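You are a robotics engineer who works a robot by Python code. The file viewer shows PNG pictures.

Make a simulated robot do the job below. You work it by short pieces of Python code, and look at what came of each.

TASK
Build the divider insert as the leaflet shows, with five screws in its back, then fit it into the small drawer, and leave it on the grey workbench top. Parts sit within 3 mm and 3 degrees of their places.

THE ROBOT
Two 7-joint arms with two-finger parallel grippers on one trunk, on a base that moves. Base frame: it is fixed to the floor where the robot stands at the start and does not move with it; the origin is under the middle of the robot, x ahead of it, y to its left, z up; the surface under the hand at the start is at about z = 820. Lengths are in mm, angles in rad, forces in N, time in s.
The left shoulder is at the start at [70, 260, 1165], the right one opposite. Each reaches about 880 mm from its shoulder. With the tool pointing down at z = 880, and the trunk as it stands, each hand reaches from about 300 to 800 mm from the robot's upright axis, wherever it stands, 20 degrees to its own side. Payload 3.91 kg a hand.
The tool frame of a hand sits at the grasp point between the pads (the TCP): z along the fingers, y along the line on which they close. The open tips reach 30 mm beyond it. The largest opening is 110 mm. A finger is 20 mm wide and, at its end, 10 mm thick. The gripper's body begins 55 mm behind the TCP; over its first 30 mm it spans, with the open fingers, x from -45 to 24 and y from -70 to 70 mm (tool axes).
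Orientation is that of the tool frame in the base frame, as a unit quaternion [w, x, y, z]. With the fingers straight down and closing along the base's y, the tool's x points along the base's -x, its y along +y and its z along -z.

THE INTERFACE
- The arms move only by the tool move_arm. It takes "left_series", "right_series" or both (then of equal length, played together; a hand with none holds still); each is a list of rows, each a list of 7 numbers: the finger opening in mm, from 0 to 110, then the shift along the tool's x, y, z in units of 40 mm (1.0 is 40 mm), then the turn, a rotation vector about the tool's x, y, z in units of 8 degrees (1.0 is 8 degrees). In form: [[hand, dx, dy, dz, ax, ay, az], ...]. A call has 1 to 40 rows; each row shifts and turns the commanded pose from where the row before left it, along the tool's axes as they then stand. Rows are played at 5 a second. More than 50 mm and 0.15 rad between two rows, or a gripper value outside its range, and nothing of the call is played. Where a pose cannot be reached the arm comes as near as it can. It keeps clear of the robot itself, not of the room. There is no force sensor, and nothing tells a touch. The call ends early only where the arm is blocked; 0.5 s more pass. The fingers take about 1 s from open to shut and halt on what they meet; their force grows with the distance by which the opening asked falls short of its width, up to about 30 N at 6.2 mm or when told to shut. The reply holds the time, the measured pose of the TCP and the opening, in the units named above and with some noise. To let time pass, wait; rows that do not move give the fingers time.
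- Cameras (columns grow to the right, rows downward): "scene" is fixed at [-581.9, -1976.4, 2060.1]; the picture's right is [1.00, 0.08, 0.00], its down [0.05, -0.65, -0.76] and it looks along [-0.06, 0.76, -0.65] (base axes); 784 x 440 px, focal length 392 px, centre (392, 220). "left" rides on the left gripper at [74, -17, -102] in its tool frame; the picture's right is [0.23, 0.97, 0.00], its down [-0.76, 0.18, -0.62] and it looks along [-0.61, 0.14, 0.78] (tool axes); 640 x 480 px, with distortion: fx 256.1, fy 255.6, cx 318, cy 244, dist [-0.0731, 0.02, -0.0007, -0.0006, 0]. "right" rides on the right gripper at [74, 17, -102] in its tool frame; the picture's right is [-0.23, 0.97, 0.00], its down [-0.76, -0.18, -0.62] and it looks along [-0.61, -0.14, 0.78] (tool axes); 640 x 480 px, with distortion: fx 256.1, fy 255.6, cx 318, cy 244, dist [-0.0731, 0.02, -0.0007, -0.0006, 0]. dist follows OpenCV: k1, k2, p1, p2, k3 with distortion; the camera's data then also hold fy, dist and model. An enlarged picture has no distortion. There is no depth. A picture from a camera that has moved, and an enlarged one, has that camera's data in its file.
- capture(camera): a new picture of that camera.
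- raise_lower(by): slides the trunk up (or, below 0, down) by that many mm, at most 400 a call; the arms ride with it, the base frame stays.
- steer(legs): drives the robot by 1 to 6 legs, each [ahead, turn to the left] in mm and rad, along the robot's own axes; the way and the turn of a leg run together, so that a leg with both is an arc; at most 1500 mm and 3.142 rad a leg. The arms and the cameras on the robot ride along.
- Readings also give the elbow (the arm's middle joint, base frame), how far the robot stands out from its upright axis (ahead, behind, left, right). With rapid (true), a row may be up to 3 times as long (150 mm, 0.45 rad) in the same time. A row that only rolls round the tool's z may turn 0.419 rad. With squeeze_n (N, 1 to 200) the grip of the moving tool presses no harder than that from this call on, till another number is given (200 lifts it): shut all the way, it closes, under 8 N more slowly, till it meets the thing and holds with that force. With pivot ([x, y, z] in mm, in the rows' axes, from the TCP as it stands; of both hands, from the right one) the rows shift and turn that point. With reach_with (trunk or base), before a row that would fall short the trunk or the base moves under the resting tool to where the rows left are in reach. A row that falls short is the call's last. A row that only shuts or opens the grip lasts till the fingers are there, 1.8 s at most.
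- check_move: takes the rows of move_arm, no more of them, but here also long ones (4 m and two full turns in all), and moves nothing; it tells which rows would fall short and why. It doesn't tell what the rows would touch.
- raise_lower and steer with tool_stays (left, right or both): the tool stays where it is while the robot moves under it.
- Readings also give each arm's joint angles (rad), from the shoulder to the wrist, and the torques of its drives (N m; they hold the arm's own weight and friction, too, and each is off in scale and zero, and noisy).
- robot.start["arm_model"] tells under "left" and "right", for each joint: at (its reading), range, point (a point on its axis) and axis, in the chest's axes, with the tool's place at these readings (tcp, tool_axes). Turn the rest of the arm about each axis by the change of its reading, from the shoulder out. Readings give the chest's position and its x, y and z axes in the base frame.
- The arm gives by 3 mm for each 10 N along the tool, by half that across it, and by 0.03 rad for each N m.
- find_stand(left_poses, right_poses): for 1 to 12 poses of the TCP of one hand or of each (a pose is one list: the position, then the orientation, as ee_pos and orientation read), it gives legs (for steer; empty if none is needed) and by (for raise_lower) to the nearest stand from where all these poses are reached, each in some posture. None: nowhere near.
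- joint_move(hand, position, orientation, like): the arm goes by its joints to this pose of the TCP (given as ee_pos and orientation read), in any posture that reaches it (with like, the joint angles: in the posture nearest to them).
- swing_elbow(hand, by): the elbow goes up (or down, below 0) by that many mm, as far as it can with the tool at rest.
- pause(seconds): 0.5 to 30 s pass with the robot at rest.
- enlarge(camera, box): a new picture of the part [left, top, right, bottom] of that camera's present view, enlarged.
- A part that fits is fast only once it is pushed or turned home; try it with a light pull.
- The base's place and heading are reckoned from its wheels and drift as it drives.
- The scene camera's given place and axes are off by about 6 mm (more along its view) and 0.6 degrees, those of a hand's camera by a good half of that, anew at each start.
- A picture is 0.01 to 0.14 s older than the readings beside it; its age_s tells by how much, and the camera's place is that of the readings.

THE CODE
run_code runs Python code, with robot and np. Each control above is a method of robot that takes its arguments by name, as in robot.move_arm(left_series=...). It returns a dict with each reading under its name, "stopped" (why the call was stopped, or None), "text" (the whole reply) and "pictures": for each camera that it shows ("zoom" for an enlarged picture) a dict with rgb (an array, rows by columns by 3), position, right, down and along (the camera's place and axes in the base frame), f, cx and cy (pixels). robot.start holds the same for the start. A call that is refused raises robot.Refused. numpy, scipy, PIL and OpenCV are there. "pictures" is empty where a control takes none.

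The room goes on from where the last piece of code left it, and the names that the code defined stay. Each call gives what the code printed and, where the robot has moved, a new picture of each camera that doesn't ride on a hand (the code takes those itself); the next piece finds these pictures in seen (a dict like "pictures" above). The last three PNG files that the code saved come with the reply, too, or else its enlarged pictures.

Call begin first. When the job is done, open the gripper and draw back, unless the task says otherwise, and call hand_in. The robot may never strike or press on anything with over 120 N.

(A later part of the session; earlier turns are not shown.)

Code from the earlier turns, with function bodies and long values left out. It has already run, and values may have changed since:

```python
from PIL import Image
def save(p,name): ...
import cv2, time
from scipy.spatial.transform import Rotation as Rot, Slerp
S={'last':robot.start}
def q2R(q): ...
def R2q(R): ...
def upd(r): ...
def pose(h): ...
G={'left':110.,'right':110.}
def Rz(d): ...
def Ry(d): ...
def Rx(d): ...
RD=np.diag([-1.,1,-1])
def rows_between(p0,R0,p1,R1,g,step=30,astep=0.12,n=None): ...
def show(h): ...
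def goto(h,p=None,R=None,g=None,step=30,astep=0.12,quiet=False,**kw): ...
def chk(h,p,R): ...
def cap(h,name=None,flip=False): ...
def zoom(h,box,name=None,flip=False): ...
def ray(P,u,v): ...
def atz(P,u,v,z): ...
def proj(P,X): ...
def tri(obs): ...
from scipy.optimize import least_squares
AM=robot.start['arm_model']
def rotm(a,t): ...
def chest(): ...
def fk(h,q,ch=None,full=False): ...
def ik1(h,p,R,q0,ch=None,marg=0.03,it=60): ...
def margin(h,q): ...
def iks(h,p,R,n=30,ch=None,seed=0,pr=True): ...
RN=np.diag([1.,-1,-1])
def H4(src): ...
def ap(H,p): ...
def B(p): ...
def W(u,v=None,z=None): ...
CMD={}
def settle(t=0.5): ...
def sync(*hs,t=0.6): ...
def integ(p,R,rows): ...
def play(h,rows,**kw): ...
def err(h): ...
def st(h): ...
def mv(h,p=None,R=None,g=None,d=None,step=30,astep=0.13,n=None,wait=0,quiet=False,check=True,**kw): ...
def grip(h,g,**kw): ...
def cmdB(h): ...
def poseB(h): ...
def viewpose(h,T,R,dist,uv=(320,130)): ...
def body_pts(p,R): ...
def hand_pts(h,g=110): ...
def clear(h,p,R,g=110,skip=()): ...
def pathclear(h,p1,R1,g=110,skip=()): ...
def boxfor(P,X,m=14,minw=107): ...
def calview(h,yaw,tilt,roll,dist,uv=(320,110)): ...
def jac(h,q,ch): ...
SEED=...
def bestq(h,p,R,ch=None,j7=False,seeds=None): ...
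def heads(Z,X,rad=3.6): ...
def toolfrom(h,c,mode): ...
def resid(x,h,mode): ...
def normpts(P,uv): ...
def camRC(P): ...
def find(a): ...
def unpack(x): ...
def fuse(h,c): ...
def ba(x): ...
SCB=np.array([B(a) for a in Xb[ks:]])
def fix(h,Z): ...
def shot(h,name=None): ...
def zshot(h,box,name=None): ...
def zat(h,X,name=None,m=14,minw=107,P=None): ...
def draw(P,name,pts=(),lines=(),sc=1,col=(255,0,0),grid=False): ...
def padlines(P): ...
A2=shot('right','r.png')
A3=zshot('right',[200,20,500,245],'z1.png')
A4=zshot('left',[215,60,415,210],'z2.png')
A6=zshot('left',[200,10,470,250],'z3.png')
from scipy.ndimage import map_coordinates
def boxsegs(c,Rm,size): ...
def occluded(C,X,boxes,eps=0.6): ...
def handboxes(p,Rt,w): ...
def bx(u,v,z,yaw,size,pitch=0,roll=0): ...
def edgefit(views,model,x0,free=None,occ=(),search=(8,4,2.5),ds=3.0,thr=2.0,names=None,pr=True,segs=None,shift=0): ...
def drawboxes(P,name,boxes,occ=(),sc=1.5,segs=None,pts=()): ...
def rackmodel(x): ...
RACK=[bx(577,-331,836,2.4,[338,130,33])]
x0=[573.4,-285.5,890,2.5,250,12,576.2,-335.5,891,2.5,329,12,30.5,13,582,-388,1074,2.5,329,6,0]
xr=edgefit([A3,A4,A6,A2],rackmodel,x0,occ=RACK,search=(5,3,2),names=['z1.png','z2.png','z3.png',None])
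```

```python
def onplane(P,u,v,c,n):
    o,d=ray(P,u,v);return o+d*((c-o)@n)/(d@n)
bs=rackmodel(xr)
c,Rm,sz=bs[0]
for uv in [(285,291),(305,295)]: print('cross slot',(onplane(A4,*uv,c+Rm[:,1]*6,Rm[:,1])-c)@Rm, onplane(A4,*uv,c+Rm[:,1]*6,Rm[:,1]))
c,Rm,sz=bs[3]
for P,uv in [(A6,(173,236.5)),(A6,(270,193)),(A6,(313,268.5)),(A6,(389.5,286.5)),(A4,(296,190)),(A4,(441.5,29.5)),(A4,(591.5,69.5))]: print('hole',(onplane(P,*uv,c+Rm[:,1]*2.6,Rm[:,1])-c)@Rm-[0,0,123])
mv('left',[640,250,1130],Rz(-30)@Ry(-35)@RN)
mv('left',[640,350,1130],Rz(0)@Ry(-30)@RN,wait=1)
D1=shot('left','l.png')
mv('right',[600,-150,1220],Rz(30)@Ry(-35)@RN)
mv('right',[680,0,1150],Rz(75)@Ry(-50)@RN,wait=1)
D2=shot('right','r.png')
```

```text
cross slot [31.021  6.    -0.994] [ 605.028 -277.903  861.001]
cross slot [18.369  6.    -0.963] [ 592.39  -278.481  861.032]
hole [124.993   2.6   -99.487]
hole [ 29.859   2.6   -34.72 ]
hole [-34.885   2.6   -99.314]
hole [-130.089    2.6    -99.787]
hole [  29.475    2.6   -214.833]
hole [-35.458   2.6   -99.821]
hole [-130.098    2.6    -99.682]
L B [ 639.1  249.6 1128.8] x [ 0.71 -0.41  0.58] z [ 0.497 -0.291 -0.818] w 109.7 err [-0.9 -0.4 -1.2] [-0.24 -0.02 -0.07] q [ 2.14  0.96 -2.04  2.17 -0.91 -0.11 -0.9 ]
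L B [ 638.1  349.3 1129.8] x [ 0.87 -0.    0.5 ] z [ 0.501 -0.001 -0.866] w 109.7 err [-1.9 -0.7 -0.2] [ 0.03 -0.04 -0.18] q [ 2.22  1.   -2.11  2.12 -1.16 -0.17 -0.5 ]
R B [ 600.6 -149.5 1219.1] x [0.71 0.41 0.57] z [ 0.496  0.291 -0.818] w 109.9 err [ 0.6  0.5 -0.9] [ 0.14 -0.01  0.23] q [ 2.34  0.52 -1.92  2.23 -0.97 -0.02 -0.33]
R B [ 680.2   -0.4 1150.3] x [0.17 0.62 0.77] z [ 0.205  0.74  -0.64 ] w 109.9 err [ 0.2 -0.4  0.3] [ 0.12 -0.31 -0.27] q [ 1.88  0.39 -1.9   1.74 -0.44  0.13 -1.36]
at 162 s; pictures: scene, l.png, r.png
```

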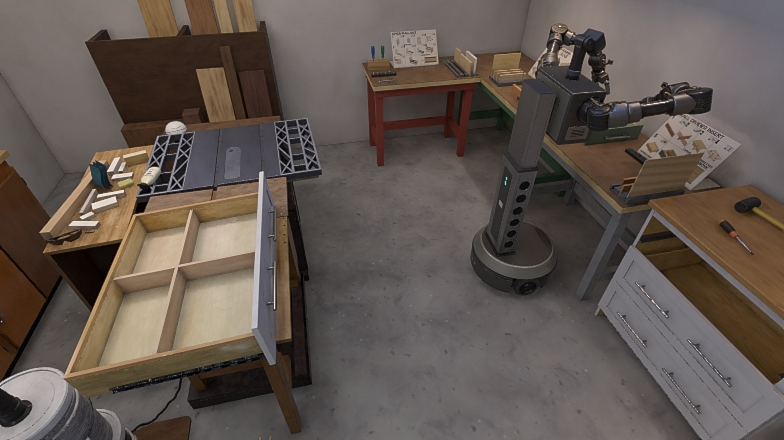

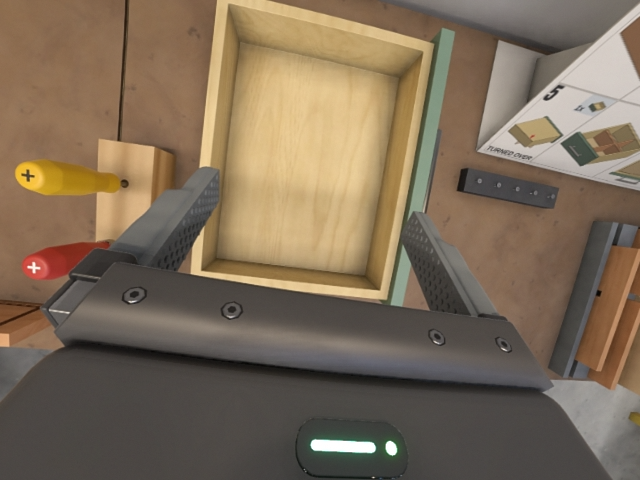

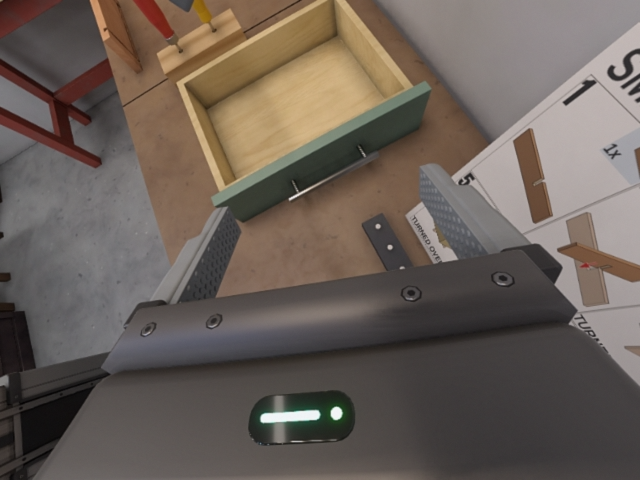

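```python
D3=zshot('right',[160,0,460,225]);D4=zshot('left',[120,0,530,310])
for k,o in dict(a=[(D1,229,3),(D2,333,0)],b=[(D1,201,268),(D2,186,84)],c=[(D1,380,290),(D2,226,184)],d=[(D1,421,51),(D2,404,90)],f=[(D1,455,31),(D2,431,89)]).items(): print(k,*tri(o))
def drawermodel(x):
    u,v,top,yaw,Li,Wi,t,fl,fw,ft,ftop=x;Rm=Rz(yaw);c=np.array([u,v,0.]);H=top-820;o=[]
    for s in (1,-1):
        o.append((c+Rm@[s*(Li/2+t/2),0,820+H/2],Rm,np.array([t,Wi+2*t,H])))
        o.append((c+Rm@[0,s*(Wi/2+t/2),820+H/2],Rm,np.array([Li+2*t,t,H])))
    o.append((c+Rm@[0,0,(820+fl)/2],Rm,np.array([Li,Wi,fl-820])))
    o.append((c+Rm@[0,-(Wi/2+t+ft/2),(820+ftop)/2],Rm,np.array([fw,ft,ftop-820])))
    return o
xd=np.array([728,347,906,2.6,334,254,12,828,390,16,912.])
for P,n in ((D3,'z1.png'),(D4,'z2.png')): drawboxes(P,n,drawermodel(xd))
```

```text
a [872.8   479.441 904.008] [1.69, 1.69]
b [543.75  465.52  903.603] [0.7, 0.7]
c [555.043 213.694 910.568] [1.11, 1.11]
d [885.839 229.351 903.35 ] [0.53, 0.53]
f [910.766 197.182 921.898] [0.21, 0.21]
at 162 s; pictures: z1.png, z2.png
```

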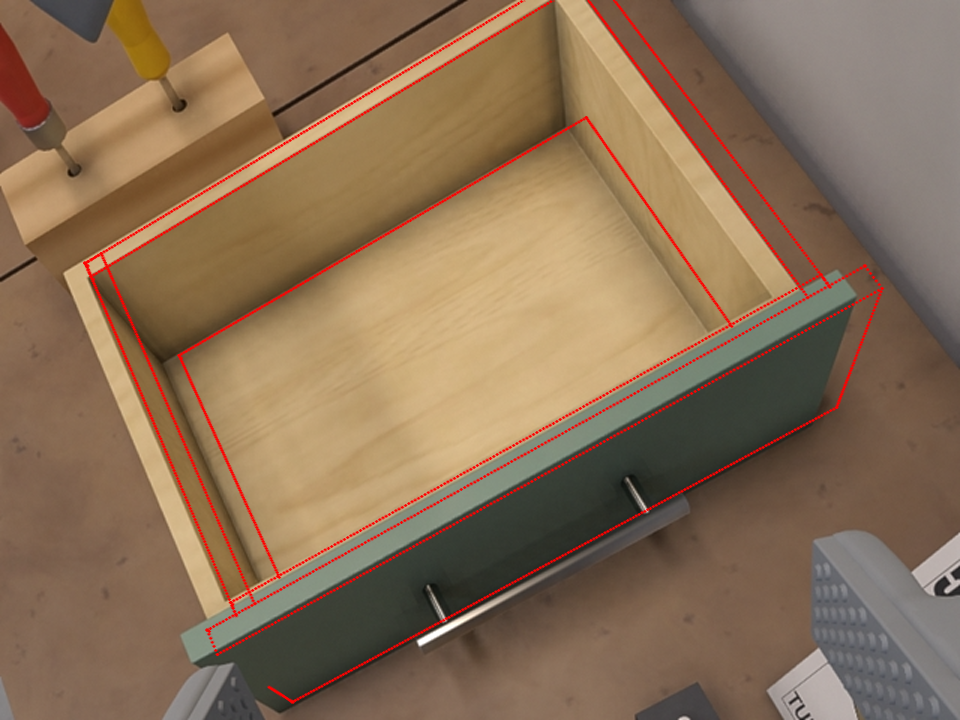

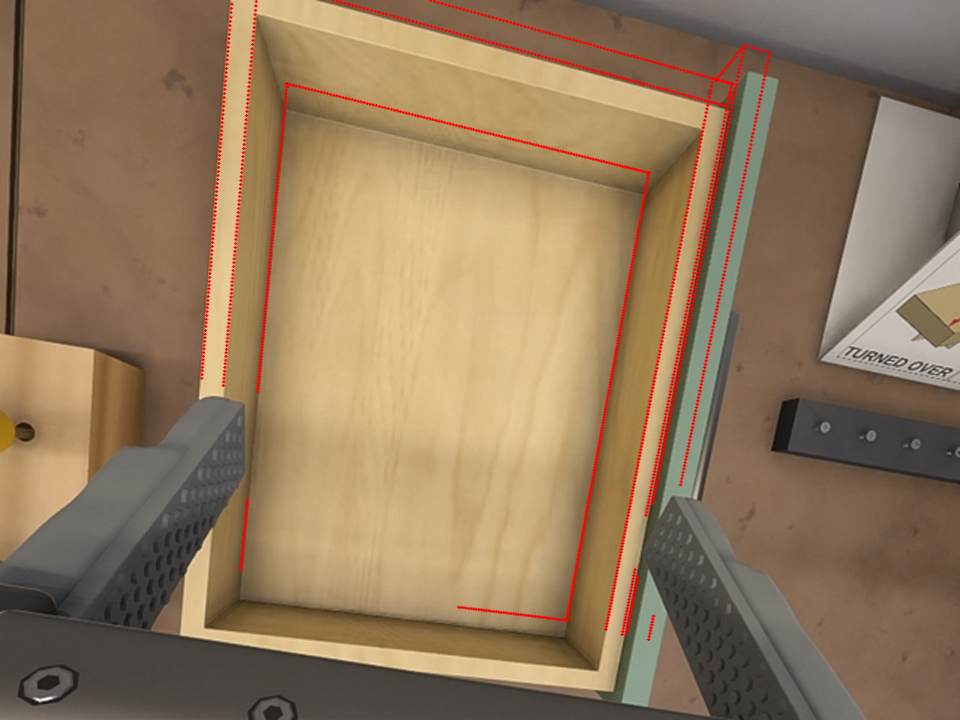

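```python
xd=edgefit([D3,D4],drawermodel,[714,346,905,2.6,333,253,12,828,395,16,920.],search=(8,4,2.5),names=['z1.png','z2.png'])
```

```text
fit [712.97 346.   907.9    2.64 331.75 251.92  13.39 830.4  382.43  18.69 921.85] n 2258 med px 0.16
at 162 s; pictures: z1.png, z2.png
```

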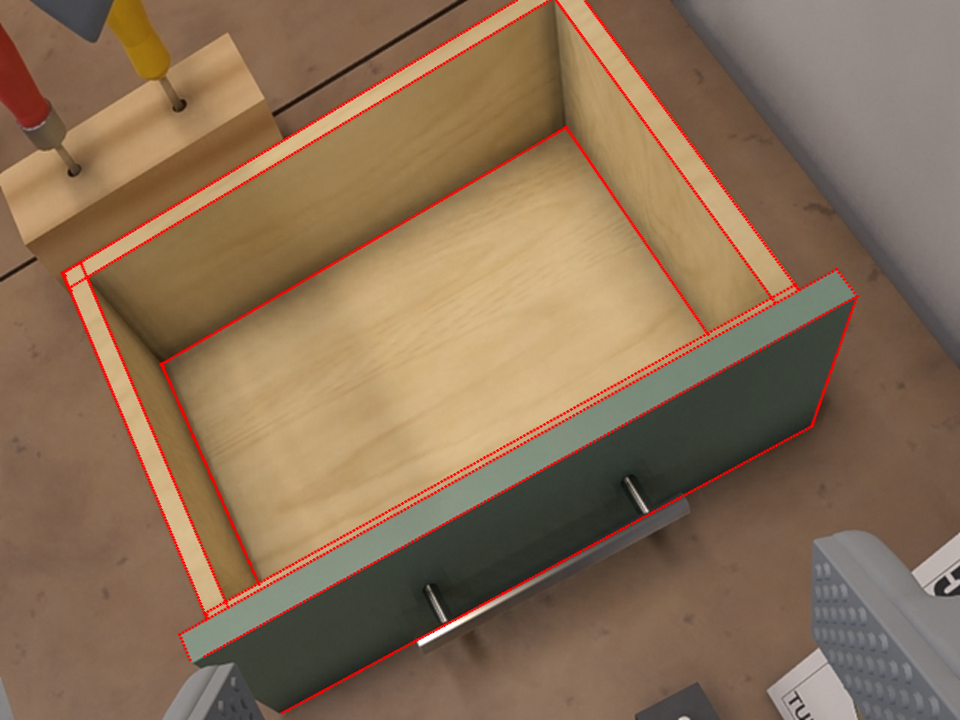

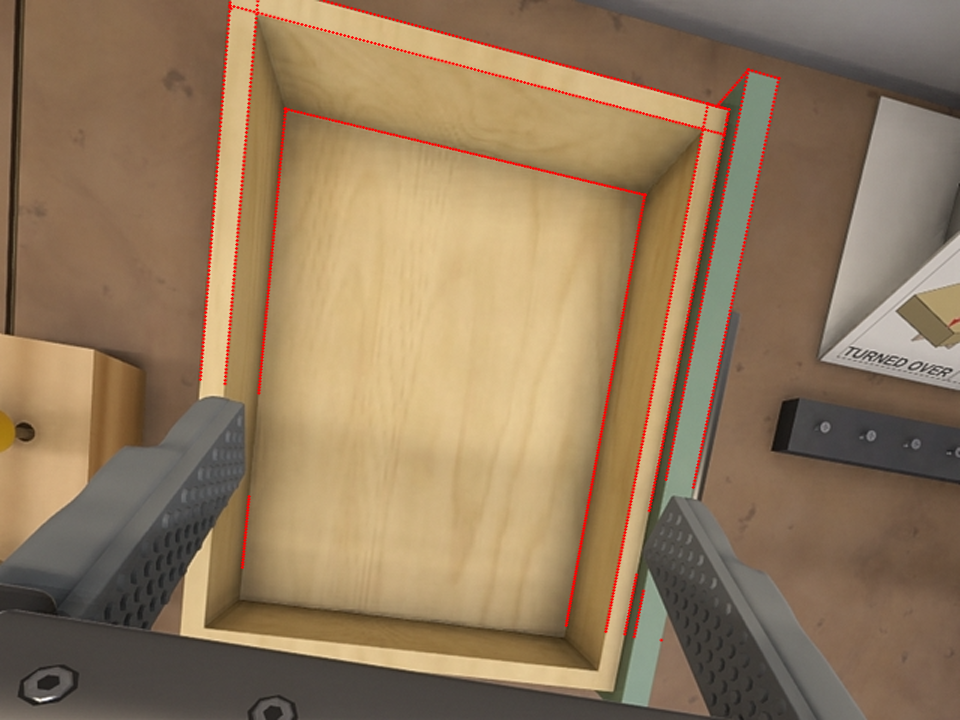

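```python
dR=Rz(-2.62);TH=14.7+2.62;RB=Rz(TH)
SCB=SCB@dR.T
RK=[(dR@c,dR@Rm,s) for c,Rm,s in rackmodel(xr)];DR=[(dR@c,dR@Rm,s) for c,Rm,s in drawermodel(xd)];RACK=[(dR@c,dR@Rm,s) for c,Rm,s in RACK]
print(SCB);print([b[0] for b in RK]);print('drawer',dR@[xd[0],xd[1],0],'rack',RACK[0][0],'base',B([108.5,-4.5,0]))
for uv in [(0,316),(120,295),(240,264),(383,233)]: print('edge',dR@atz(A2,*uv,820))
for uv in [(200,103),(480,142)]: print('backedge',dR@atz(D2,*uv,820))
print('leaflet',dR@atz(D1,477,151,821),dR@atz(A2,118,72,821), dR@atz(D1,498,41,821))
print('strip',[ (dR@atz(A2,*uv,838)).round() for uv in [(113,93),(203,57),(210,80),(121,114)]])
mv('left',[600,200,1120],Rz(-60)@Ry(-50)@RN,g=110)
mv('right',[620,-170,1130],Rz(0)@Ry(0)@RN,g=20)
mv('left',[600,110,1130],Rz(-90)@Ry(-100)@RN,wait=1)
G1=shot('left','l.png')
```

```text
[[ 755.764   18.547  848.573]
 [ 755.746  -21.412  848.694]
 [ 755.76   -61.345  848.71 ]
 [ 755.717 -101.285  848.822]
 [ 755.722 -141.223  848.857]]
[array([ 560.671, -311.269,  861.995]), array([ 490.209, -361.382,  862.271]), array([ 661.257, -361.398,  862.271]), array([ 561.029, -413.618,  954.143])]
drawer [728.038 313.047   0.   ] rack [ 561.266 -357.03   836.   ] base [102.241 -36.597   0.   ]
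edge [369.306 727.171 820.   ]
edge [353.197 283.772 820.   ]
edge [364.853 -79.454 820.   ]
edge [ 362.36  -412.786  820.   ]
backedge [552.291 478.377 820.   ]
backedge [999.475  75.831 820.   ]
leaflet [811.517  14.392 821.   ] [810.955  21.455 821.   ] [1000.814   16.477  821.   ]
strip [array([773.,  37., 838.]), array([ 772., -164.,  838.]), array([ 733., -162.,  838.]), array([734.,  40., 838.])]
L B [ 599.7  201.3 1120.6] x [ 0.32 -0.56  0.77] z [ 0.379 -0.666 -0.642] w 109.7 err [-0.3  1.3  0.6] [-0.14  0.18 -0.14] q [ 2.    1.21 -2.04  2.25 -0.56  0.05 -1.5 ]
R B [ 623.2 -169.9 1129.5] x [ 1. -0. -0.] z [-0.    -0.002 -1.   ] w 20.1 err [ 3.2  0.1 -0.5] [-0.11  0.02 -0.18] q [ 2.1   0.23 -1.98  1.7  -1.22  0.48 -0.17]
L B [ 600.4  110.2 1130.3] x [0.   0.17 0.98] z [-0.002 -0.985  0.175] w 109.7 err [0.4 0.2 0.3] [-0.06  0.24 -0.14] q [ 1.33  1.   -1.9   1.88  0.47  0.71 -1.78]
at 170 s; pictures: scene, l.png
```

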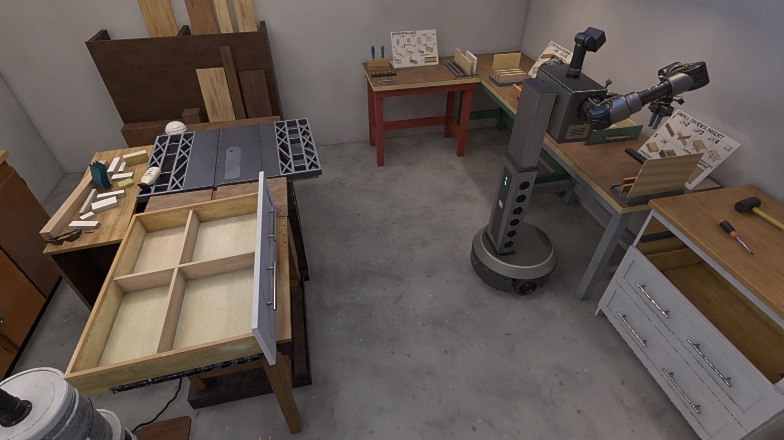

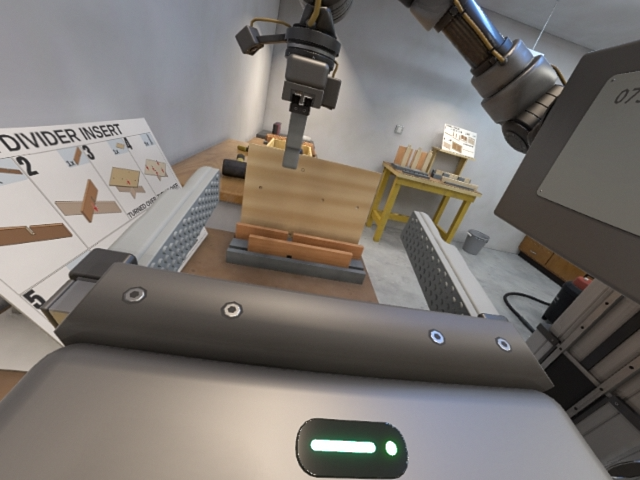

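```python
def toolgrid(Z,h,plane,name):
    p,Rt=poseB(h);ls=[];e=np.eye(3)[plane]
    for a in range(-100,101,20): ls.append([p+Rt@(e*a+[0,0,z]) for z in (40,-200)])
    for z in range(40,-201,-20): ls.append([p+Rt@(e*a+[0,0,z]) for a in (-100,100)])
    im=draw(Z,None,lines=ls,sc=2,col=(0,255,0),pts=[p]);base=cv2.resize(Z['rgb'],None,fx=2,fy=2,interpolation=cv2.INTER_CUBIC)
    base=(255*(base/255.)**0.6).astype(np.uint8)
    Image.fromarray(cv2.addWeighted(im,0.3,base,0.7,0)).save(name)
Z=zshot('left',[170,0,420,187]);toolgrid(Z,'right',0,'z1.png')
mv('right',[620,-170,1130],Rz(-90)@RN,wait=1)
Z=zshot('left',[170,0,420,187]);toolgrid(Z,'right',1,'z2.png')
```

```text
R B [ 622.2 -171.1 1127.5] x [ 0. -1. -0.] z [ 0.002  0.001 -1.   ] w 20.1 err [ 2.2 -1.1 -2.5] [ 0.07 -0.09  0.09] q [ 2.09  0.23 -2.    1.71 -1.2   0.46  1.41]
at 174 s; pictures: scene, z1.png, z2.png
```

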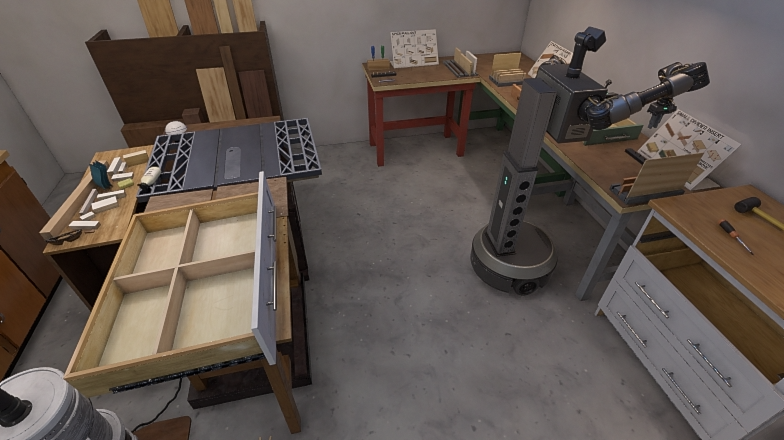

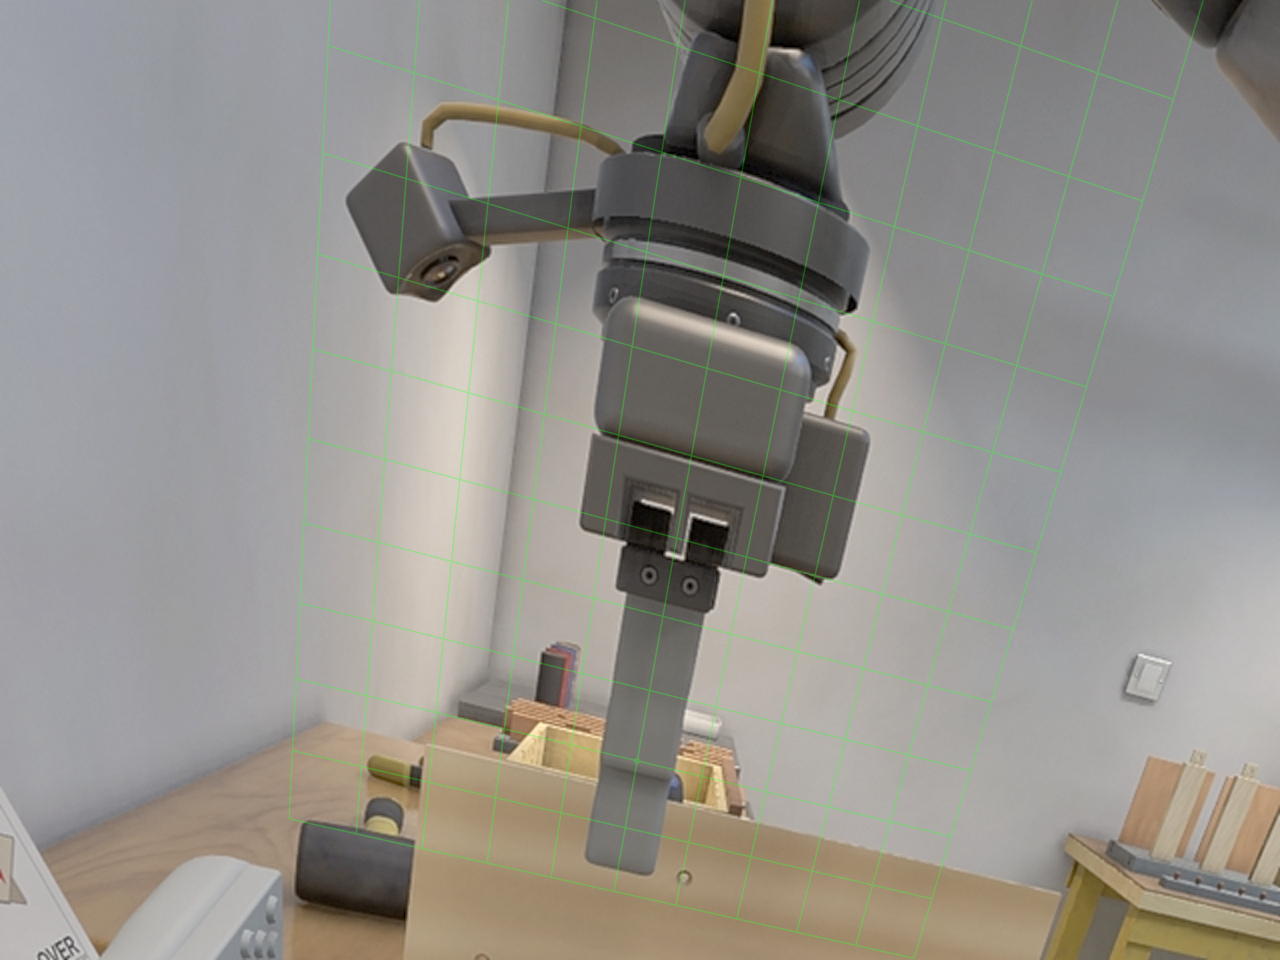

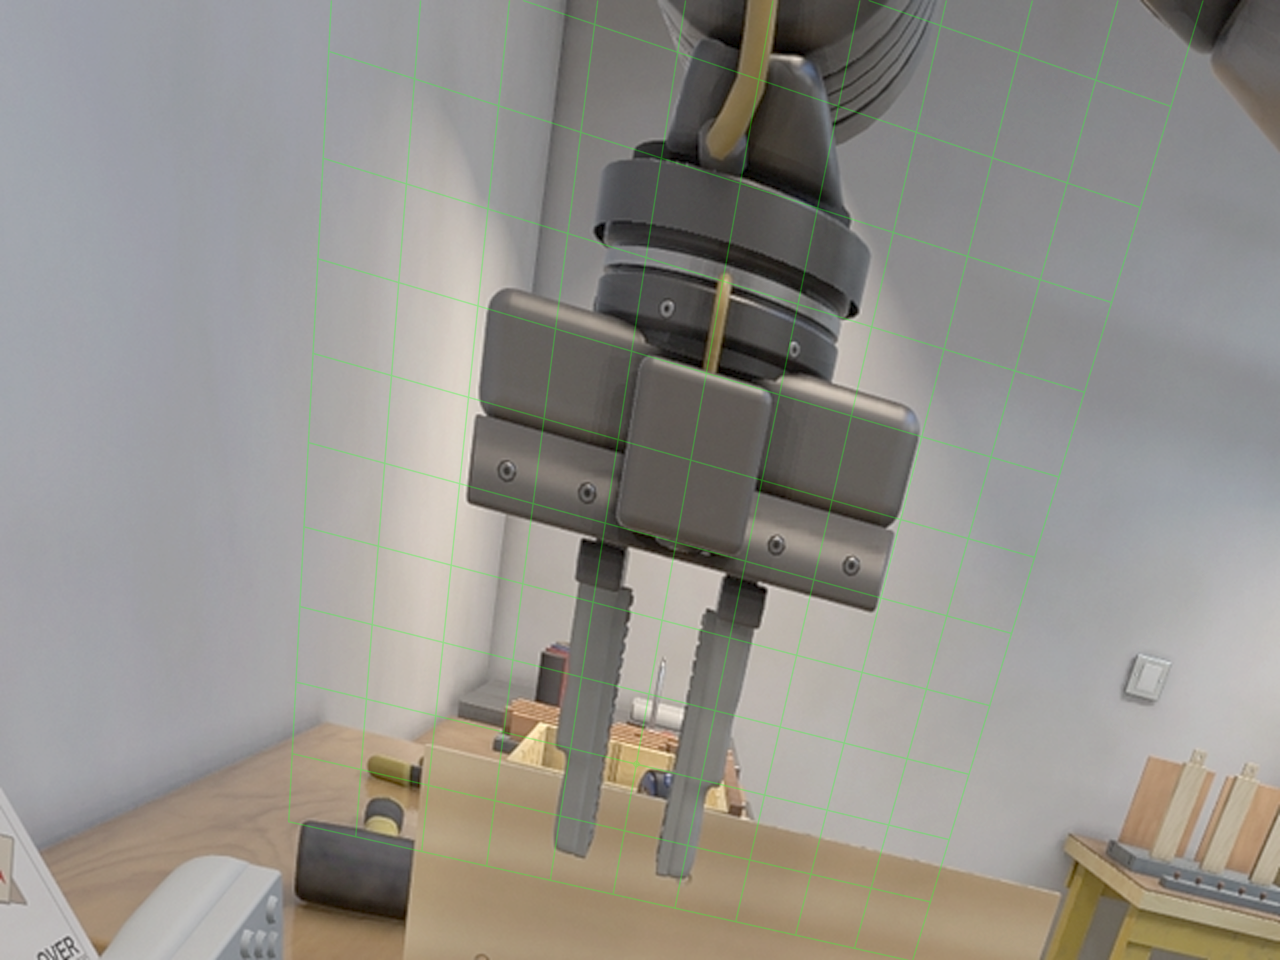

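```python
def ori(z,x):
    z=np.array(z,float);z/=np.linalg.norm(z);x=np.array(x,float);x-=z*(x@z);x/=np.linalg.norm(x);return np.c_[x,np.cross(z,x),z]
def test(h,p,R,ch=None,lab=''):
    m_,q=bestq(h,W(p),RB@R,ch,j7=True,seeds=SEED[h]+[[1.5,0.9,-1.9,1.9,0.3,0.6,-1.8],[0.5,0.9,-1.0,1.9,0.3,0.6,0],[1.5,0.9,-1.9,1.9,0.3,0.6,1.8]])
    if q is None: print(lab,h,p,'none');return
    pts=fk(h,q,ch,True)[2];print(lab,h,p,'m',round(m_,2),q.round(2),'elbow',B(pts[3]).round(),'wrist',B(pts[4]).round());return q
for t in (45,55,65): test('right',[420,-361,880],Ry(-t)@RN,lab='long pick %d'%t)
for t in (45,55,65): test('right',[560,-185,872],Rz(90)@Ry(-t)@RN,lab='long put %d'%t)
test('right',[560,-311,885],RN,lab='cross pick');test('right',[560,-311,885],RD,lab='cross pick RD')
test('right',[560,-20,885],RN,lab='cross put')
test('right',[560,-415,1060],RN,lab='back pick');test('right',[560,-415,1060],RD,lab='back pick RD')
for u in (420,490,560):
    for sx in (1,-1): test('right',[u,-60,887],ori([1,0,0],[0,sx,0]),lab='back put x=%dv'%sx)
for sx in (1,-1): test('right',[480,-130,887],ori([1,1,0],[-sx,sx,0]),lab='back put 45 x=%dv'%sx)
test('left',[728,338,900],RN,lab='drawer');test('left',[728,338,1000],RN,lab='drawer')
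```

```text
long pick 45 right [420, -361, 880] m 0.05 [-0.52  0.74 -0.36  2.46  0.3  -1.05 -2.65] elbow [  32. -537. 1009.] wrist [ 216. -393. 1000.]
long pick 55 right [420, -361, 880] m 0.1 [-0.64  0.18  0.22  2.42 -0.36 -0.77 -2.73] elbow [ -42. -360.  958.] wrist [ 190. -383.  980.]
long pick 65 right [420, -361, 880] m 0.15 [-0.54 -0.24  0.66  2.34 -0.83 -0.48 -2.86] elbow [  -6. -218.  941.] wrist [ 171. -371.  958.]
long put 45 right [560, -185, 872] m 0.74 [ 1.22  0.74 -1.79  1.77 -0.55  0.15 -2.26] elbow [ 428. -542. 1163.] wrist [ 551. -368. 1066.]
long put 55 right [560, -185, 872] m 0.69 [ 1.18  0.77 -1.84  1.72 -0.36  0.32 -2.31] elbow [ 416. -550. 1153.] wrist [ 542. -392. 1037.]
long put 65 right [560, -185, 872] m 0.68 [ 1.13  0.77 -1.89  1.64 -0.17  0.49 -2.32] elbow [ 408. -552. 1140.] wrist [ 533. -409. 1004.]
cross pick right [560, -311, 885] m 0.42 [ 1.62  0.58 -2.14  1.88 -1.04 -0.12 -0.36] elbow [ 483. -496. 1272.] wrist [ 569. -314. 1152.]
cross pick RD right [560, -311, 885] m 0.25 [ 1.49  0.63 -1.92  1.86 -1.21 -0.17  2.74] elbow [ 472. -510. 1237.] wrist [ 572. -316. 1151.]
cross put right [560, -20, 885] m 0.27 [ 1.51 -0.13 -1.95  1.48 -1.2  -0.03 -0.  ] elbow [ 533. -236. 1237.] wrist [ 562.  -20. 1152.]
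back pick right [560, -415, 1060] m 0.29 [ 2.14  0.81 -2.28  1.99 -1.17  0.24 -0.52] elbow [ 393. -565. 1406.] wrist [ 544. -406. 1325.]
back pick RD right [560, -415, 1060] m 0.28 [ 2.13  0.82 -2.25  1.99 -1.19  0.24  2.62] elbow [ 393. -567. 1402.] wrist [ 544. -406. 1325.]
back put x=1v right [420, -60, 887] m 0.42 [-0.36  0.01 -1.12  1.83  1.    0.23  1.33] elbow [  39. -268.  914.] wrist [154. -64. 904.]
back put x=-1v right [420, -60, 887] m 0.41 [-0.33  0.03 -1.16  1.83  1.06  0.21 -1.8 ] elbow [  49. -273.  911.] wrist [154. -64. 903.]
back put x=1v right [490, -60, 887] m 0.4 [-0.18 -0.   -1.11  1.76  1.04  0.08  1.39] elbow [ 107. -265.  898.] wrist [223. -61. 893.]
back put x=-1v right [490, -60, 887] m 0.4 [-0.16  0.   -1.13  1.76  1.06  0.07 -1.74] elbow [ 113. -268.  898.] wrist [223. -61. 893.]
back put x=1v right [560, -60, 887] m 0.39 [ 0.02 -0.01 -1.12  1.64  1.08 -0.05  1.5 ] elbow [ 181. -266.  895.] wrist [293. -60. 883.]
back put x=-1v right [560, -60, 887] m 0.38 [-0.01 -0.02 -1.08  1.64  1.03 -0.03 -1.66] elbow [ 173. -261.  895.] wrist [292. -60. 885.]
back put 45 x=1v right [480, -130, 887] m 0.53 [-0.35  0.16 -0.14  1.98 -0.64  0.03  1.68] elbow [  59. -349.  911.] wrist [ 291. -319.  889.]
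back put 45 x=-1v right [480, -130, 887] m 0.55 [ 0.5   0.7  -1.84  1.97  0.89 -0.01 -1.07] elbow [ 289. -525.  999.] wrist [ 291. -319.  886.]
drawer left [728, 338, 900] m 0.38 [ 1.62  0.6  -2.18  1.16 -1.04  0.26 -0.9 ] elbow [ 522.  399. 1271.] wrist [ 716.  322. 1165.]
drawer left [728, 338, 1000] m 0.3 [ 1.85  0.61 -2.26  1.28 -1.13  0.37 -0.85] elbow [ 510.  407. 1345.] wrist [ 710.  317. 1262.]
at 174 s; pictures: none, as the robot has not moved
```

```python
c0,C0=chest()
for back in (0,100,200):
    for dz in (-100,0,120):
        ch=(c0+C0@[-back,0,dz],C0)
        for t in (50,62):
            m_,q=bestq('right',W([418,-361,881]),RB@Ry(-t)@RN,ch,j7=True,seeds=[[1.2,0.7,-1.8,2.1,-1.0,-0.9,0],[0.5,0.9,-1.0,2.2,-1,-1,-1]])
            print(back,dz,t,round(m_,2),None if q is None else (q.round(2),B(fk('right',q,ch,True)[2][3]).round()))
```

```text
0 -100 50 -1 None
0 -100 62 -1 None
0 0 50 0.06 (array([-0.59,  0.66, -0.32,  2.45,  0.36, -0.91, -2.79]), array([   5., -513., 1003.]))
0 0 62 0.14 (array([-0.56, -0.17,  0.59,  2.37, -0.79, -0.56, -2.8 ]), array([ -16., -240.,  942.]))
0 120 50 0.46 (array([-0.03,  0.92, -1.35,  2.04,  0.97, -0.66, -2.54]), array([ 146., -578., 1139.]))
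0 120 62 0.4 (array([-0.16,  0.84, -1.24,  1.92,  1.05, -0.37, -2.6 ]), array([ 114., -555., 1120.]))
100 -100 50 0.0 (array([ 1.24,  1.2 , -2.04,  2.51,  0.24, -1.24, -1.67]), array([ 192., -641., 1107.]))
100 -100 62 0.02 (array([-0.23,  0.76, -0.35,  2.49,  0.29, -1.06, -2.61]), array([  13., -543.,  893.]))
100 0 50 0.24 (array([-0.12, -0.1 ,  0.61,  2.27, -1.19, -1.05, -2.48]), array([  40., -269.,  895.]))
100 0 62 0.3 (array([ 0.39,  0.99, -1.6 ,  2.22,  1.16, -0.77, -2.63]), array([ 134., -594., 1056.]))
100 120 50 0.63 (array([ 0.57,  0.91, -1.84,  1.89,  0.82, -0.83, -2.1 ]), array([ 177., -578., 1173.]))
100 120 62 0.58 (array([ 0.11,  0.82, -1.29,  1.8 ,  0.87, -0.52, -2.42]), array([  88., -551., 1117.]))
200 -100 50 0.29 (array([ 0.61,  0.91, -0.66,  2.22, -1.15, -1.05, -1.06]), array([ 108., -580.,  983.]))
200 -100 62 0.29 (array([ 0.14, -0.  ,  0.5 ,  2.23, -1.15, -1.09, -2.38]), array([  40., -304.,  802.]))
200 0 50 0.49 (array([ 0.01,  0.3 ,  0.06,  2.02, -0.59, -1.06, -2.45]), array([ -12., -401.,  912.]))
200 0 62 0.53 (array([ 0.96,  0.94, -2.02,  1.98,  0.85, -0.9 , -2.05]), array([ 140., -584., 1120.]))
200 120 50 0.83 (array([ 0.71,  0.85, -1.7 ,  1.68,  0.37, -0.78, -1.79]), array([ 122., -559., 1184.]))
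200 120 62 0.81 (array([ 0.4 ,  0.78, -1.38,  1.6 ,  0.66, -0.57, -2.17]), array([  66., -536., 1127.]))
at 174 s; pictures: none, as the robot has not moved
```

```python
def aabb(lo,hi): lo=np.array(lo,float);hi=np.array(hi,float);return ((lo+hi)/2,np.eye(3),hi-lo)
OB={'table':[aabb([360,-440,780],[1010,2000,820])],'wall':[aabb([1000,-2000,0],[2000,2000,3000])],'rack':[aabb([392,-428,820],[731,-290,853])],'back':[RK[3]],'long':RK[1:3],'cross':[RK[0]],'drawer':DR+[aabb([660,115,860],[800,160,885])],
 'leaflet':[(np.array([875.,-190,958]),Ry(25),np.array([8,425,310.]))],'strip':[aabb([733,-164,820],[775,40,850])],'chest':[aabb([360,-1500,0],[1000,-460,990])],'drivers':[aabb([550,500,820],[730,610,1040])]}
def hand_pts(h,g=110):
    s=-17 if h=='left' else 17
    a=[[x,y,z] for x in (-24,0,24) for y in (-55,-27,0,27,55) for z in (-55,-78,-100)]+[[-45,y,z] for y in (-16,16) for z in (-55,-92)]
    a+=[[x,y*(g/2+t),z] for x in (-10,10) for y in (-1,1) for z,t in ((30,10),(15,10),(0,14),(-25,15),(-50,15))]
    a+=[[x,s+y,z] for x in (62,96) for y in (-18,18) for z in (-92,-112,-132)]
    a+=[[r*np.cos(t),r*np.sin(t),z] for t in np.arange(0,6.28,0.523) for z,r in ((-110,34),(-135,37),(-165,45),(-190,48),(-220,45))]
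    return np.array(a,float)
def boxdist(X,b):
    c,Rm,s=b;d=abs((X-c)@Rm)-s/2;return np.linalg.norm(np.maximum(d,0),axis=1)+np.minimum(d.max(1),0)
def ptsclear(X,skip=(),r=0):
    return min((round(float(min((boxdist(X,b)-r).min() for b in bs)),1),k) for k,bs in OB.items() if k not in skip and bs)
def clear(h,p,R,g=110,skip=()): return ptsclear(p+hand_pts(h,g)@R.T,skip)
def armpts(h,q):
    pts=np.array([B(a) for a in fk(h,q,full=True)[2]]);return np.vstack([np.linspace(pts[2],pts[3],6),np.linspace(pts[3],pts[4],7),pts[5]])
def sim(h,wps,g=None,skip=(),held=None):
    """predict a path through bench-frame waypoints"""
    g=G[h] if g is None else g;p0,R0=cmdB(h);q=np.array(S['last'][h+'_joint angles']);oh='left' if h=='right' else 'right'
    po,Ro=poseB(oh);XO=po+hand_pts(oh,G[oh])@Ro.T;AO=armpts(oh,S['last'][oh+'_joint angles']);rows=[];pc,Rc=CMD[h]
    for p1,R1 in wps:
        p1=np.array(p1,float);sl=Slerp([0,1],Rot.from_matrix([R0,R1]));ch_=ca=cl=(1e9,'');do=1e9;mm=9
        for t in np.linspace(0,1,13)[1:]:
            p=p0+(p1-p0)*t;R=sl(t).as_matrix();q,e=ik1(h,W(p),RB@R,q,marg=0.1,it=15)
            X=p+hand_pts(h,g)@R.T;ch_=min(ch_,ptsclear(X,skip));ca=min(ca,ptsclear(armpts(h,q),skip,55))
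            do=min(do,np.linalg.norm(X[:,None]-XO[None],axis=2).min(),np.linalg.norm(X[:,None]-AO[None],axis=2).min()-55)
            if held is not None: cl=min(cl,ptsclear(p+held@R.T,skip))
        print(p1.round(),'hand',ch_,'arm',ca,'load',cl if held is not None else '','other',round(do),'q',q.round(2),'e',round(e,3))
        rows+=rows_between(pc,Rc,W(p1),RB@R1,g,60,0.2);pc,Rc=W(p1),RB@R1;p0,R0=p1,R1
    if len(rows)<=40: print(robot.check_move(**{h+'_series':rows})['text'])
mv('left',[600,200,1130],Rz(-60)@Ry(-50)@RN)
upd(robot.raise_lower(by=120));sync();st('left');st('right')
Rl=Ry(-58)@RN
sim('right',[([560,-200,1180],Ry(-20)@RN),([420,-240,1000],Ry(-45)@RN),([345,-300,930],Rl),([350,-361.4,925],Rl),([418,-361.4,881],Rl)],g=36)
```

```text
L B [ 600.   200.4 1128.9] x [ 0.32 -0.55  0.77] z [ 0.381 -0.668 -0.639] w 109.7 err [-0.   0.4 -1.1] [-0.26 -0.05 -0.24] q [ 1.96  1.22 -1.95  2.25 -0.61  0.06 -1.49]
L B [ 599.5  200.6 1248.6] x [ 0.32 -0.55  0.77] z [ 0.383 -0.665 -0.641] w 109.7 err [0. 0. 0.] [0. 0. 0.] q [ 2.    1.22 -1.98  2.25 -0.6   0.06 -1.47]
R B [ 620.6 -170.4 1248.4] x [-0. -1. -0.] z [ 0.002  0.001 -1.   ] w 20.1 err [0. 0. 0.] [0. 0. 0.] q [ 2.11  0.23 -1.99  1.71 -1.22  0.48  1.41]
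[ 560. -200. 1180.] hand (198.4, 'back') arm (298.0, 'back') load  other 271 q [ 2.12  0.29 -2.12  2.28 -1.05 -0.17  0.27] e 0
[ 420. -240. 1000.] hand (88.1, 'cross') arm (70.7, 'back') load  other 291 q [ 1.23  0.42 -2.47  2.41 -0.2  -1.82 -0.61] e 0.084
[ 345. -300.  930.] hand (43.4, 'long') arm (26.3, 'back') load  other 417 q [ 0.61  0.76 -1.75  2.4  -1.37 -1.91 -0.12] e 0.226
[ 350. -361.  925.] hand (26.0, 'back') arm (28.1, 'back') load  other 529 q [ 0.88  0.76 -2.15  2.33 -1.37 -1.91  0.19] e 0.231
[ 418. -361.  881.] hand (3.6, 'rack') arm (-17.7, 'back') load  other 569 q [ 0.99  0.49 -2.47  2.01 -1.34 -1.91  0.55] e 0.112
right hand would fall short: row 11, 12, 13, 14, 15, 16, 17, 18, 19 (row 11: joint 3, 4 at its end (1 is at the shoulder); short by 20.0 mm and 0.035 rad; another posture of the arm reaches the last pose; with reach_with the robot looks for a place from which the rows are in reach)
at 179 s; pictures: scene
```

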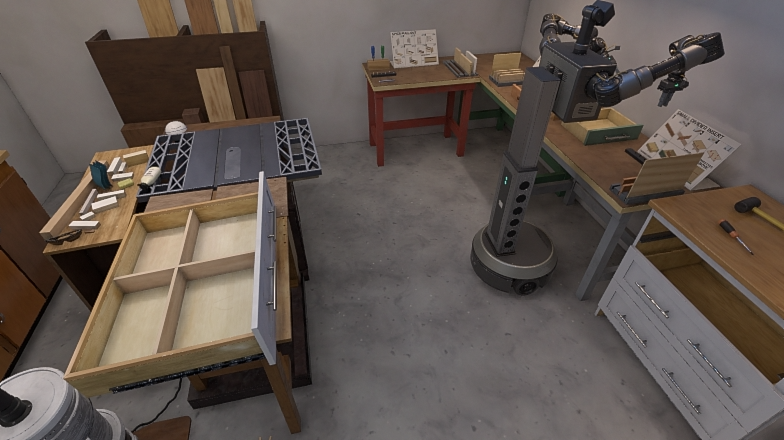

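```python
def qnow(h): return np.array(S['last'][h+'_joint angles'])
def fkB(h,q):
    p,R=fk(h,q);return B(p),RB.T@R
def jsim(h,q0,q1,g=None,skip=(),held=None):
    g=G[h] if g is None else g;oh='left' if h=='right' else 'right';po,Ro=poseB(oh);XO=po+hand_pts(oh,G[oh])@Ro.T;AO=armpts(oh,qnow(oh))
    ch_=ca=cl=(1e9,'');do=1e9;tr=[]
    for t in np.linspace(0,1,21):
        q=q0+(q1-q0)*t;p,R=fkB(h,q);X=p+hand_pts(h,g)@R.T;tr.append(p)
        ch_=min(ch_,ptsclear(X,skip));ca=min(ca,ptsclear(armpts(h,q),skip,55))
        do=min(do,np.linalg.norm(X[:,None]-XO[None],axis=2).min(),np.linalg.norm(X[:,None]-AO[None],axis=2).min()-55)
        if held is not None: cl=min(cl,ptsclear(p+held@R.T,skip))
    print('hand',ch_,'arm',ca,'load',cl if held is not None else '','other',round(do),'mid',tr[10].round(),'q1',q1.round(2))
def qfor(h,p,R,seed):
    m_,q=bestq(h,W(p),RB@R,None,j7=True,seeds=[seed]);print('margin',round(m_,2),None if q is None else q.round(2));return q
def jmove(h,p,R,like):
    r=upd(robot.joint_move(hand=h,position=[float(a) for a in W(p)],orientation=R2q(RB@R),like=[float(a) for a in like]))
    CMD[h]=(W(p),RB@R);settle();st(h)
    if r['stopped']: raise RuntimeError(r['stopped'])
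pa,Ra=[540,-120,1030],Rz(75)@Ry(-50)@RN
qa=qfor('right',pa,Ra,[1.2,0.74,-1.8,1.8,-0.4,0.2,-2.2])
pb,Rb_=[400,-260,960],Rz(25)@Ry(-58)@RN
qb=qfor('right',pb,Rb_,[0.3,0.9,-1.5,2.1,0.8,-0.4,-2.4])
qc=qfor('right',[355,-361.4,920],Rl,[-0.1,0.9,-1.3,2.1,1.0,-0.6,-2.55])
qd=qfor('right',[418,-361.4,881],Rl,[-0.1,0.9,-1.3,2.1,1.0,-0.6,-2.55])
qe=qfor('right',[418,-361.4,960],Rl,[-0.1,0.9,-1.3,2.1,1.0,-0.6,-2.55])
jsim('right',qnow('right'),qa);jsim('right',qa,qb);jsim('right',qb,qc)
```

```text
margin 0.49 [ 0.7   0.65 -0.99  2.02 -0.94 -0.3  -2.1 ]
margin 0.16 [-0.62  0.04  0.3   2.32 -0.85 -0.53 -2.84]
margin 0.21 [-0.27  0.94 -1.33  2.19  1.23 -0.4  -2.79]
margin 0.4 [-0.11  0.88 -1.29  2.    1.05 -0.49 -2.61]
margin 0.17 [-0.02  0.98 -1.44  2.3   1.27 -0.6  -2.83]
hand (118.5, 'back') arm (39.7, 'back') load  other 206 mid [ 561.  -77. 1112.] q1 [ 0.7   0.65 -0.99  2.02 -0.94 -0.3  -2.1 ]
hand (57.2, 'cross') arm (-9.9, 'back') load  other 256 mid [ 507.  -89. 1056.] q1 [-0.62  0.04  0.3   2.32 -0.85 -0.53 -2.84]
hand (8.0, 'long') arm (96.9, 'back') load  other 414 mid [ 454. -217.  982.] q1 [-0.27  0.94 -1.33  2.19  1.23 -0.4  -2.79]
at 179 s; pictures: none, as the robot has not moved
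```

```python
upd(robot.steer(legs=[[-200,0]]));sync();st('right');print(S['last']['robot x, y, heading'])
sim('right',[([400,-200,1120],Ry(-25)@RN),([360,-280,1000],Ry(-50)@RN),([330,-361.4,935],Rl),([418,-361.4,881],Rl),([418,-361.4,960],Rl)],g=36)
```

```text
R B [ 419.3 -161.  1248.3] x [ 0. -1. -0.] z [ 0.003  0.002 -1.   ] w 20.1 err [0. 0. 0.] [0. 0. 0.] q [ 2.11  0.23 -1.99  1.7  -1.22  0.48  1.41]
[-84.9, -49.8, 0.259]
[ 400. -200. 1120.] hand (183.1, 'back') arm (257.3, 'back') load  other 274 q [ 1.98  0.27 -2.26  2.15 -0.95 -0.38  0.15] e 0
[ 360. -280. 1000.] hand (95.6, 'long') arm (170.1, 'back') load  other 306 q [ 1.49  0.28 -2.47  2.21 -1.37 -1.41  0.63] e 0.01
[ 330. -361.  935.] hand (41.2, 'back') arm (130.2, 'back') load  other 421 q [ 1.22  0.48 -2.47  2.05 -1.37 -1.8   0.56] e 0.094
[ 418. -361.  881.] hand (3.6, 'rack') arm (109.1, 'back') load  other 523 q [ 1.19  0.31 -2.47  1.77 -1.37 -1.64  0.63] e 0.278
[ 418. -361.  960.] hand (10.2, 'rack') arm (110.1, 'back') load  other 502 q [ 1.37  0.38 -2.47  1.98 -1.37 -1.6   0.59] e 0.197
right hand would fall short: row 12 (row 12: joint 3 at its end (1 is at the shoulder); short by 11.0 mm and 0.035 rad; another posture of the arm reaches the last pose; with reach_with the robot looks for a place from which the rows are in reach)
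at 181 s; pictures: scene
```

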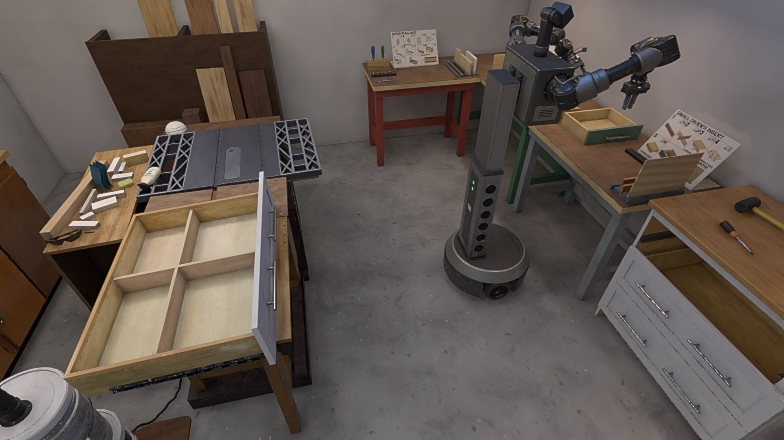

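```python
pa,Ra=[300,-300,1020],Ry(-50)@RN
qa=qfor('right',pa,Ra,[0.8,0.85,-1.7,1.9,0.2,-0.9,-1.6])
jsim('right',qnow('right'),qa,g=36)
qc=qfor('right',[340,-361.4,930],Rl,qa);jsim('right',qa,qc,g=36)
qd=qfor('right',[418,-361.4,881],Rl,qc)
print([fkB('right',qnow('right')+(qa-qnow('right'))*t)[0].round() for t in np.linspace(0,1,6)])
```

```text
margin 0.1 [-0.29  0.08  0.1   2.41 -0.46 -1.21 -2.71]
hand (107.2, 'back') arm (122.0, 'back') load  other 33 mid [ 311.  112. 1251.] q1 [-0.29  0.08  0.1   2.41 -0.46 -1.21 -2.71]
margin 0.53 [ 0.51  0.95 -1.7   1.99  0.94 -0.78 -2.3 ]
hand (33.0, 'back') arm (155.2, 'chest') load  other 336 mid [ 366. -181. 1017.] q1 [ 0.51  0.95 -1.7   1.99  0.94 -0.78 -2.3 ]
margin 0.85 [ 0.52  0.83 -1.51  1.66  0.59 -0.68 -2.06]
[array([ 419., -162., 1250.]), array([ 340.,   12., 1172.]), array([ 294.,  111., 1218.]), array([ 349.,   75., 1261.]), array([ 404.,  -87., 1177.]), array([ 300., -300., 1020.])]
at 181 s; pictures: none, as the robot has not moved
```

```python
mv('right',[380,-230,1080],Ry(-30)@RN,g=36)
print(B(S['last']['right_elbow']))
upd(robot.swing_elbow(hand='right',by=-120));settle();st('right');print(B(S['last']['right_elbow']))
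sim('right',[([340,-300,1000],Ry(-50)@RN),([335,-361.4,935],Rl),([418,-361.4,881],Rl),([418,-361.4,960],Rl)],g=36)
```

```text
R B [ 379.8 -230.4 1080.1] x [0.87 0.   0.5 ] z [ 0.501 -0.006 -0.865] w 36.4 err [-0.2 -0.4  0.1] [-0.33 -0.07 -0.14] q [ 1.81  0.37 -2.19  2.24 -1.11 -0.66  0.18]
[ 309.158 -415.373 1449.9  ]
R B [ 379.8 -231.6 1081.3] x [0.87 0.   0.5 ] z [ 0.496 -0.005 -0.868] w 36.4 err [-0.2 -1.6  1.3] [-0.28  0.28 -0.14] q [ 1.54  0.48 -1.82  2.22 -1.45 -0.7   0.14]
[ 300.285 -451.887 1373.2  ]
[ 340. -300. 1000.] hand (87.8, 'back') arm (171.4, 'back') load  other 339 q [ 1.45  0.37 -2.47  2.24 -1.37 -1.49  0.59] e 0.003
[ 335. -361.  935.] hand (37.0, 'back') arm (129.4, 'back') load  other 440 q [ 1.21  0.47 -2.47  2.03 -1.37 -1.8   0.57] e 0.104
[ 418. -361.  881.] hand (3.6, 'rack') arm (110.5, 'back') load  other 522 q [ 1.18  0.3  -2.47  1.75 -1.37 -1.65  0.64] e 0.283
[ 418. -361.  960.] hand (10.2, 'rack') arm (111.4, 'back') load  other 502 q [ 1.35  0.38 -2.47  1.97 -1.37 -1.61  0.59] e 0.201
right hand would fall short: row 2 (row 2: joint 3 at its end (1 is at the shoulder); short by 21.0 mm and 0.07 rad; another posture of the arm reaches the last pose; with reach_with the robot looks for a place from which the rows are in reach)
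at 186 s; pictures: scene
```

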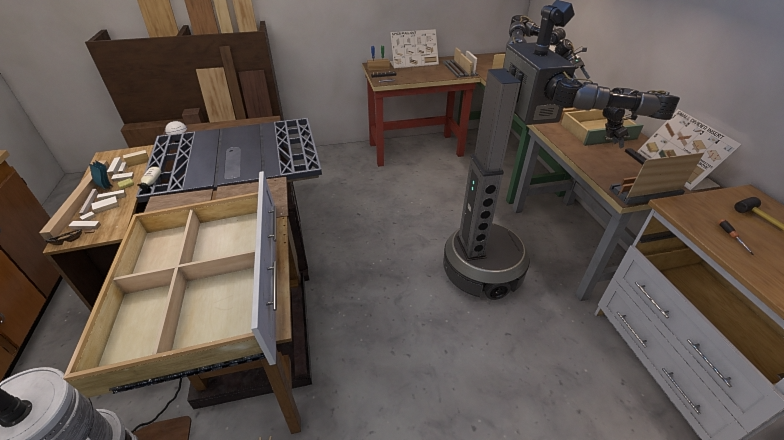

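```python
def jplan(h,q1,n=4,q0=None,mid=None):
    q0=qnow(h) if q0 is None else q0;p0=fkB(h,q0)[0];p1=fkB(h,q1)[0];rg=np.array(AM[h]['range']);out=[q0]
    for t in np.arange(1,n)/n:
        qt=q0+(q1-q0)*t;pt=p0+(p1-p0)*t+(0 if mid is None else np.array(mid)*np.sin(np.pi*t))
        s=least_squares(lambda q:np.r_[(fkB(h,q)[0]-pt)/20,(q-qt)*3],np.clip(qt,rg[:,0]+.11,rg[:,1]-.11),bounds=(rg[:,0]+.1,rg[:,1]-.1));out.append(s.x)
    return out+[q1]
def jshow(h,qs,**kw):
    for a,b in zip(qs[:-1],qs[1:]):
        p,R=fkB(h,b);print(p.round(),'z',R[:,2].round(2),end=' ');jsim(h,a,b,**kw)
def jrun(h,qs):
    for q in qs[1:]:
        p,R=fkB(h,q);jmove(h,p,R,q)
qa=qfor('right',[330,-330,980],Ry(-55)@RN,[0.52,0.83,-1.51,1.9,0.7,-0.8,-2.2])
qs=jplan('right',qa,5,mid=[0,60,0]);jshow('right',qs)
```

```text
margin 0.33 [ 0.6   0.92 -1.8   2.18  1.13 -0.97 -2.52]
[ 372. -214. 1059.] z [ 0.5   0.24 -0.83] hand (138.6, 'back') arm (185.4, 'back') load  other 332 mid [ 372. -219. 1064.] q1 [ 1.42  0.69 -1.81  2.23 -0.97 -0.77 -0.39]
[ 362. -212. 1039.] z [ 0.58  0.37 -0.73] hand (131.7, 'back') arm (155.8, 'back') load  other 342 mid [ 364. -206. 1046.] q1 [ 1.22  0.85 -1.81  2.24 -0.44 -0.85 -0.92]
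[ 352. -232. 1019.] z [ 0.68  0.35 -0.64] hand (121.4, 'back') arm (148.7, 'back') load  other 357 mid [ 356. -214. 1029.] q1 [ 0.99  0.93 -1.81  2.24  0.1  -0.9  -1.45]
[ 341. -274.  999.] z [ 0.77  0.21 -0.6 ] hand (103.5, 'long') arm (156.3, 'back') load  other 385 mid [ 349. -247. 1011.] q1 [ 0.77  0.96 -1.81  2.22  0.63 -0.94 -1.99]
[ 330. -330.  980.] z [ 0.82  0.   -0.57] hand (64.2, 'back') arm (172.4, 'back') load  other 427 mid [ 340. -298.  992.] q1 [ 0.6   0.92 -1.8   2.18  1.13 -0.97 -2.52]
at 186 s; pictures: none, as the robot has not moved
```

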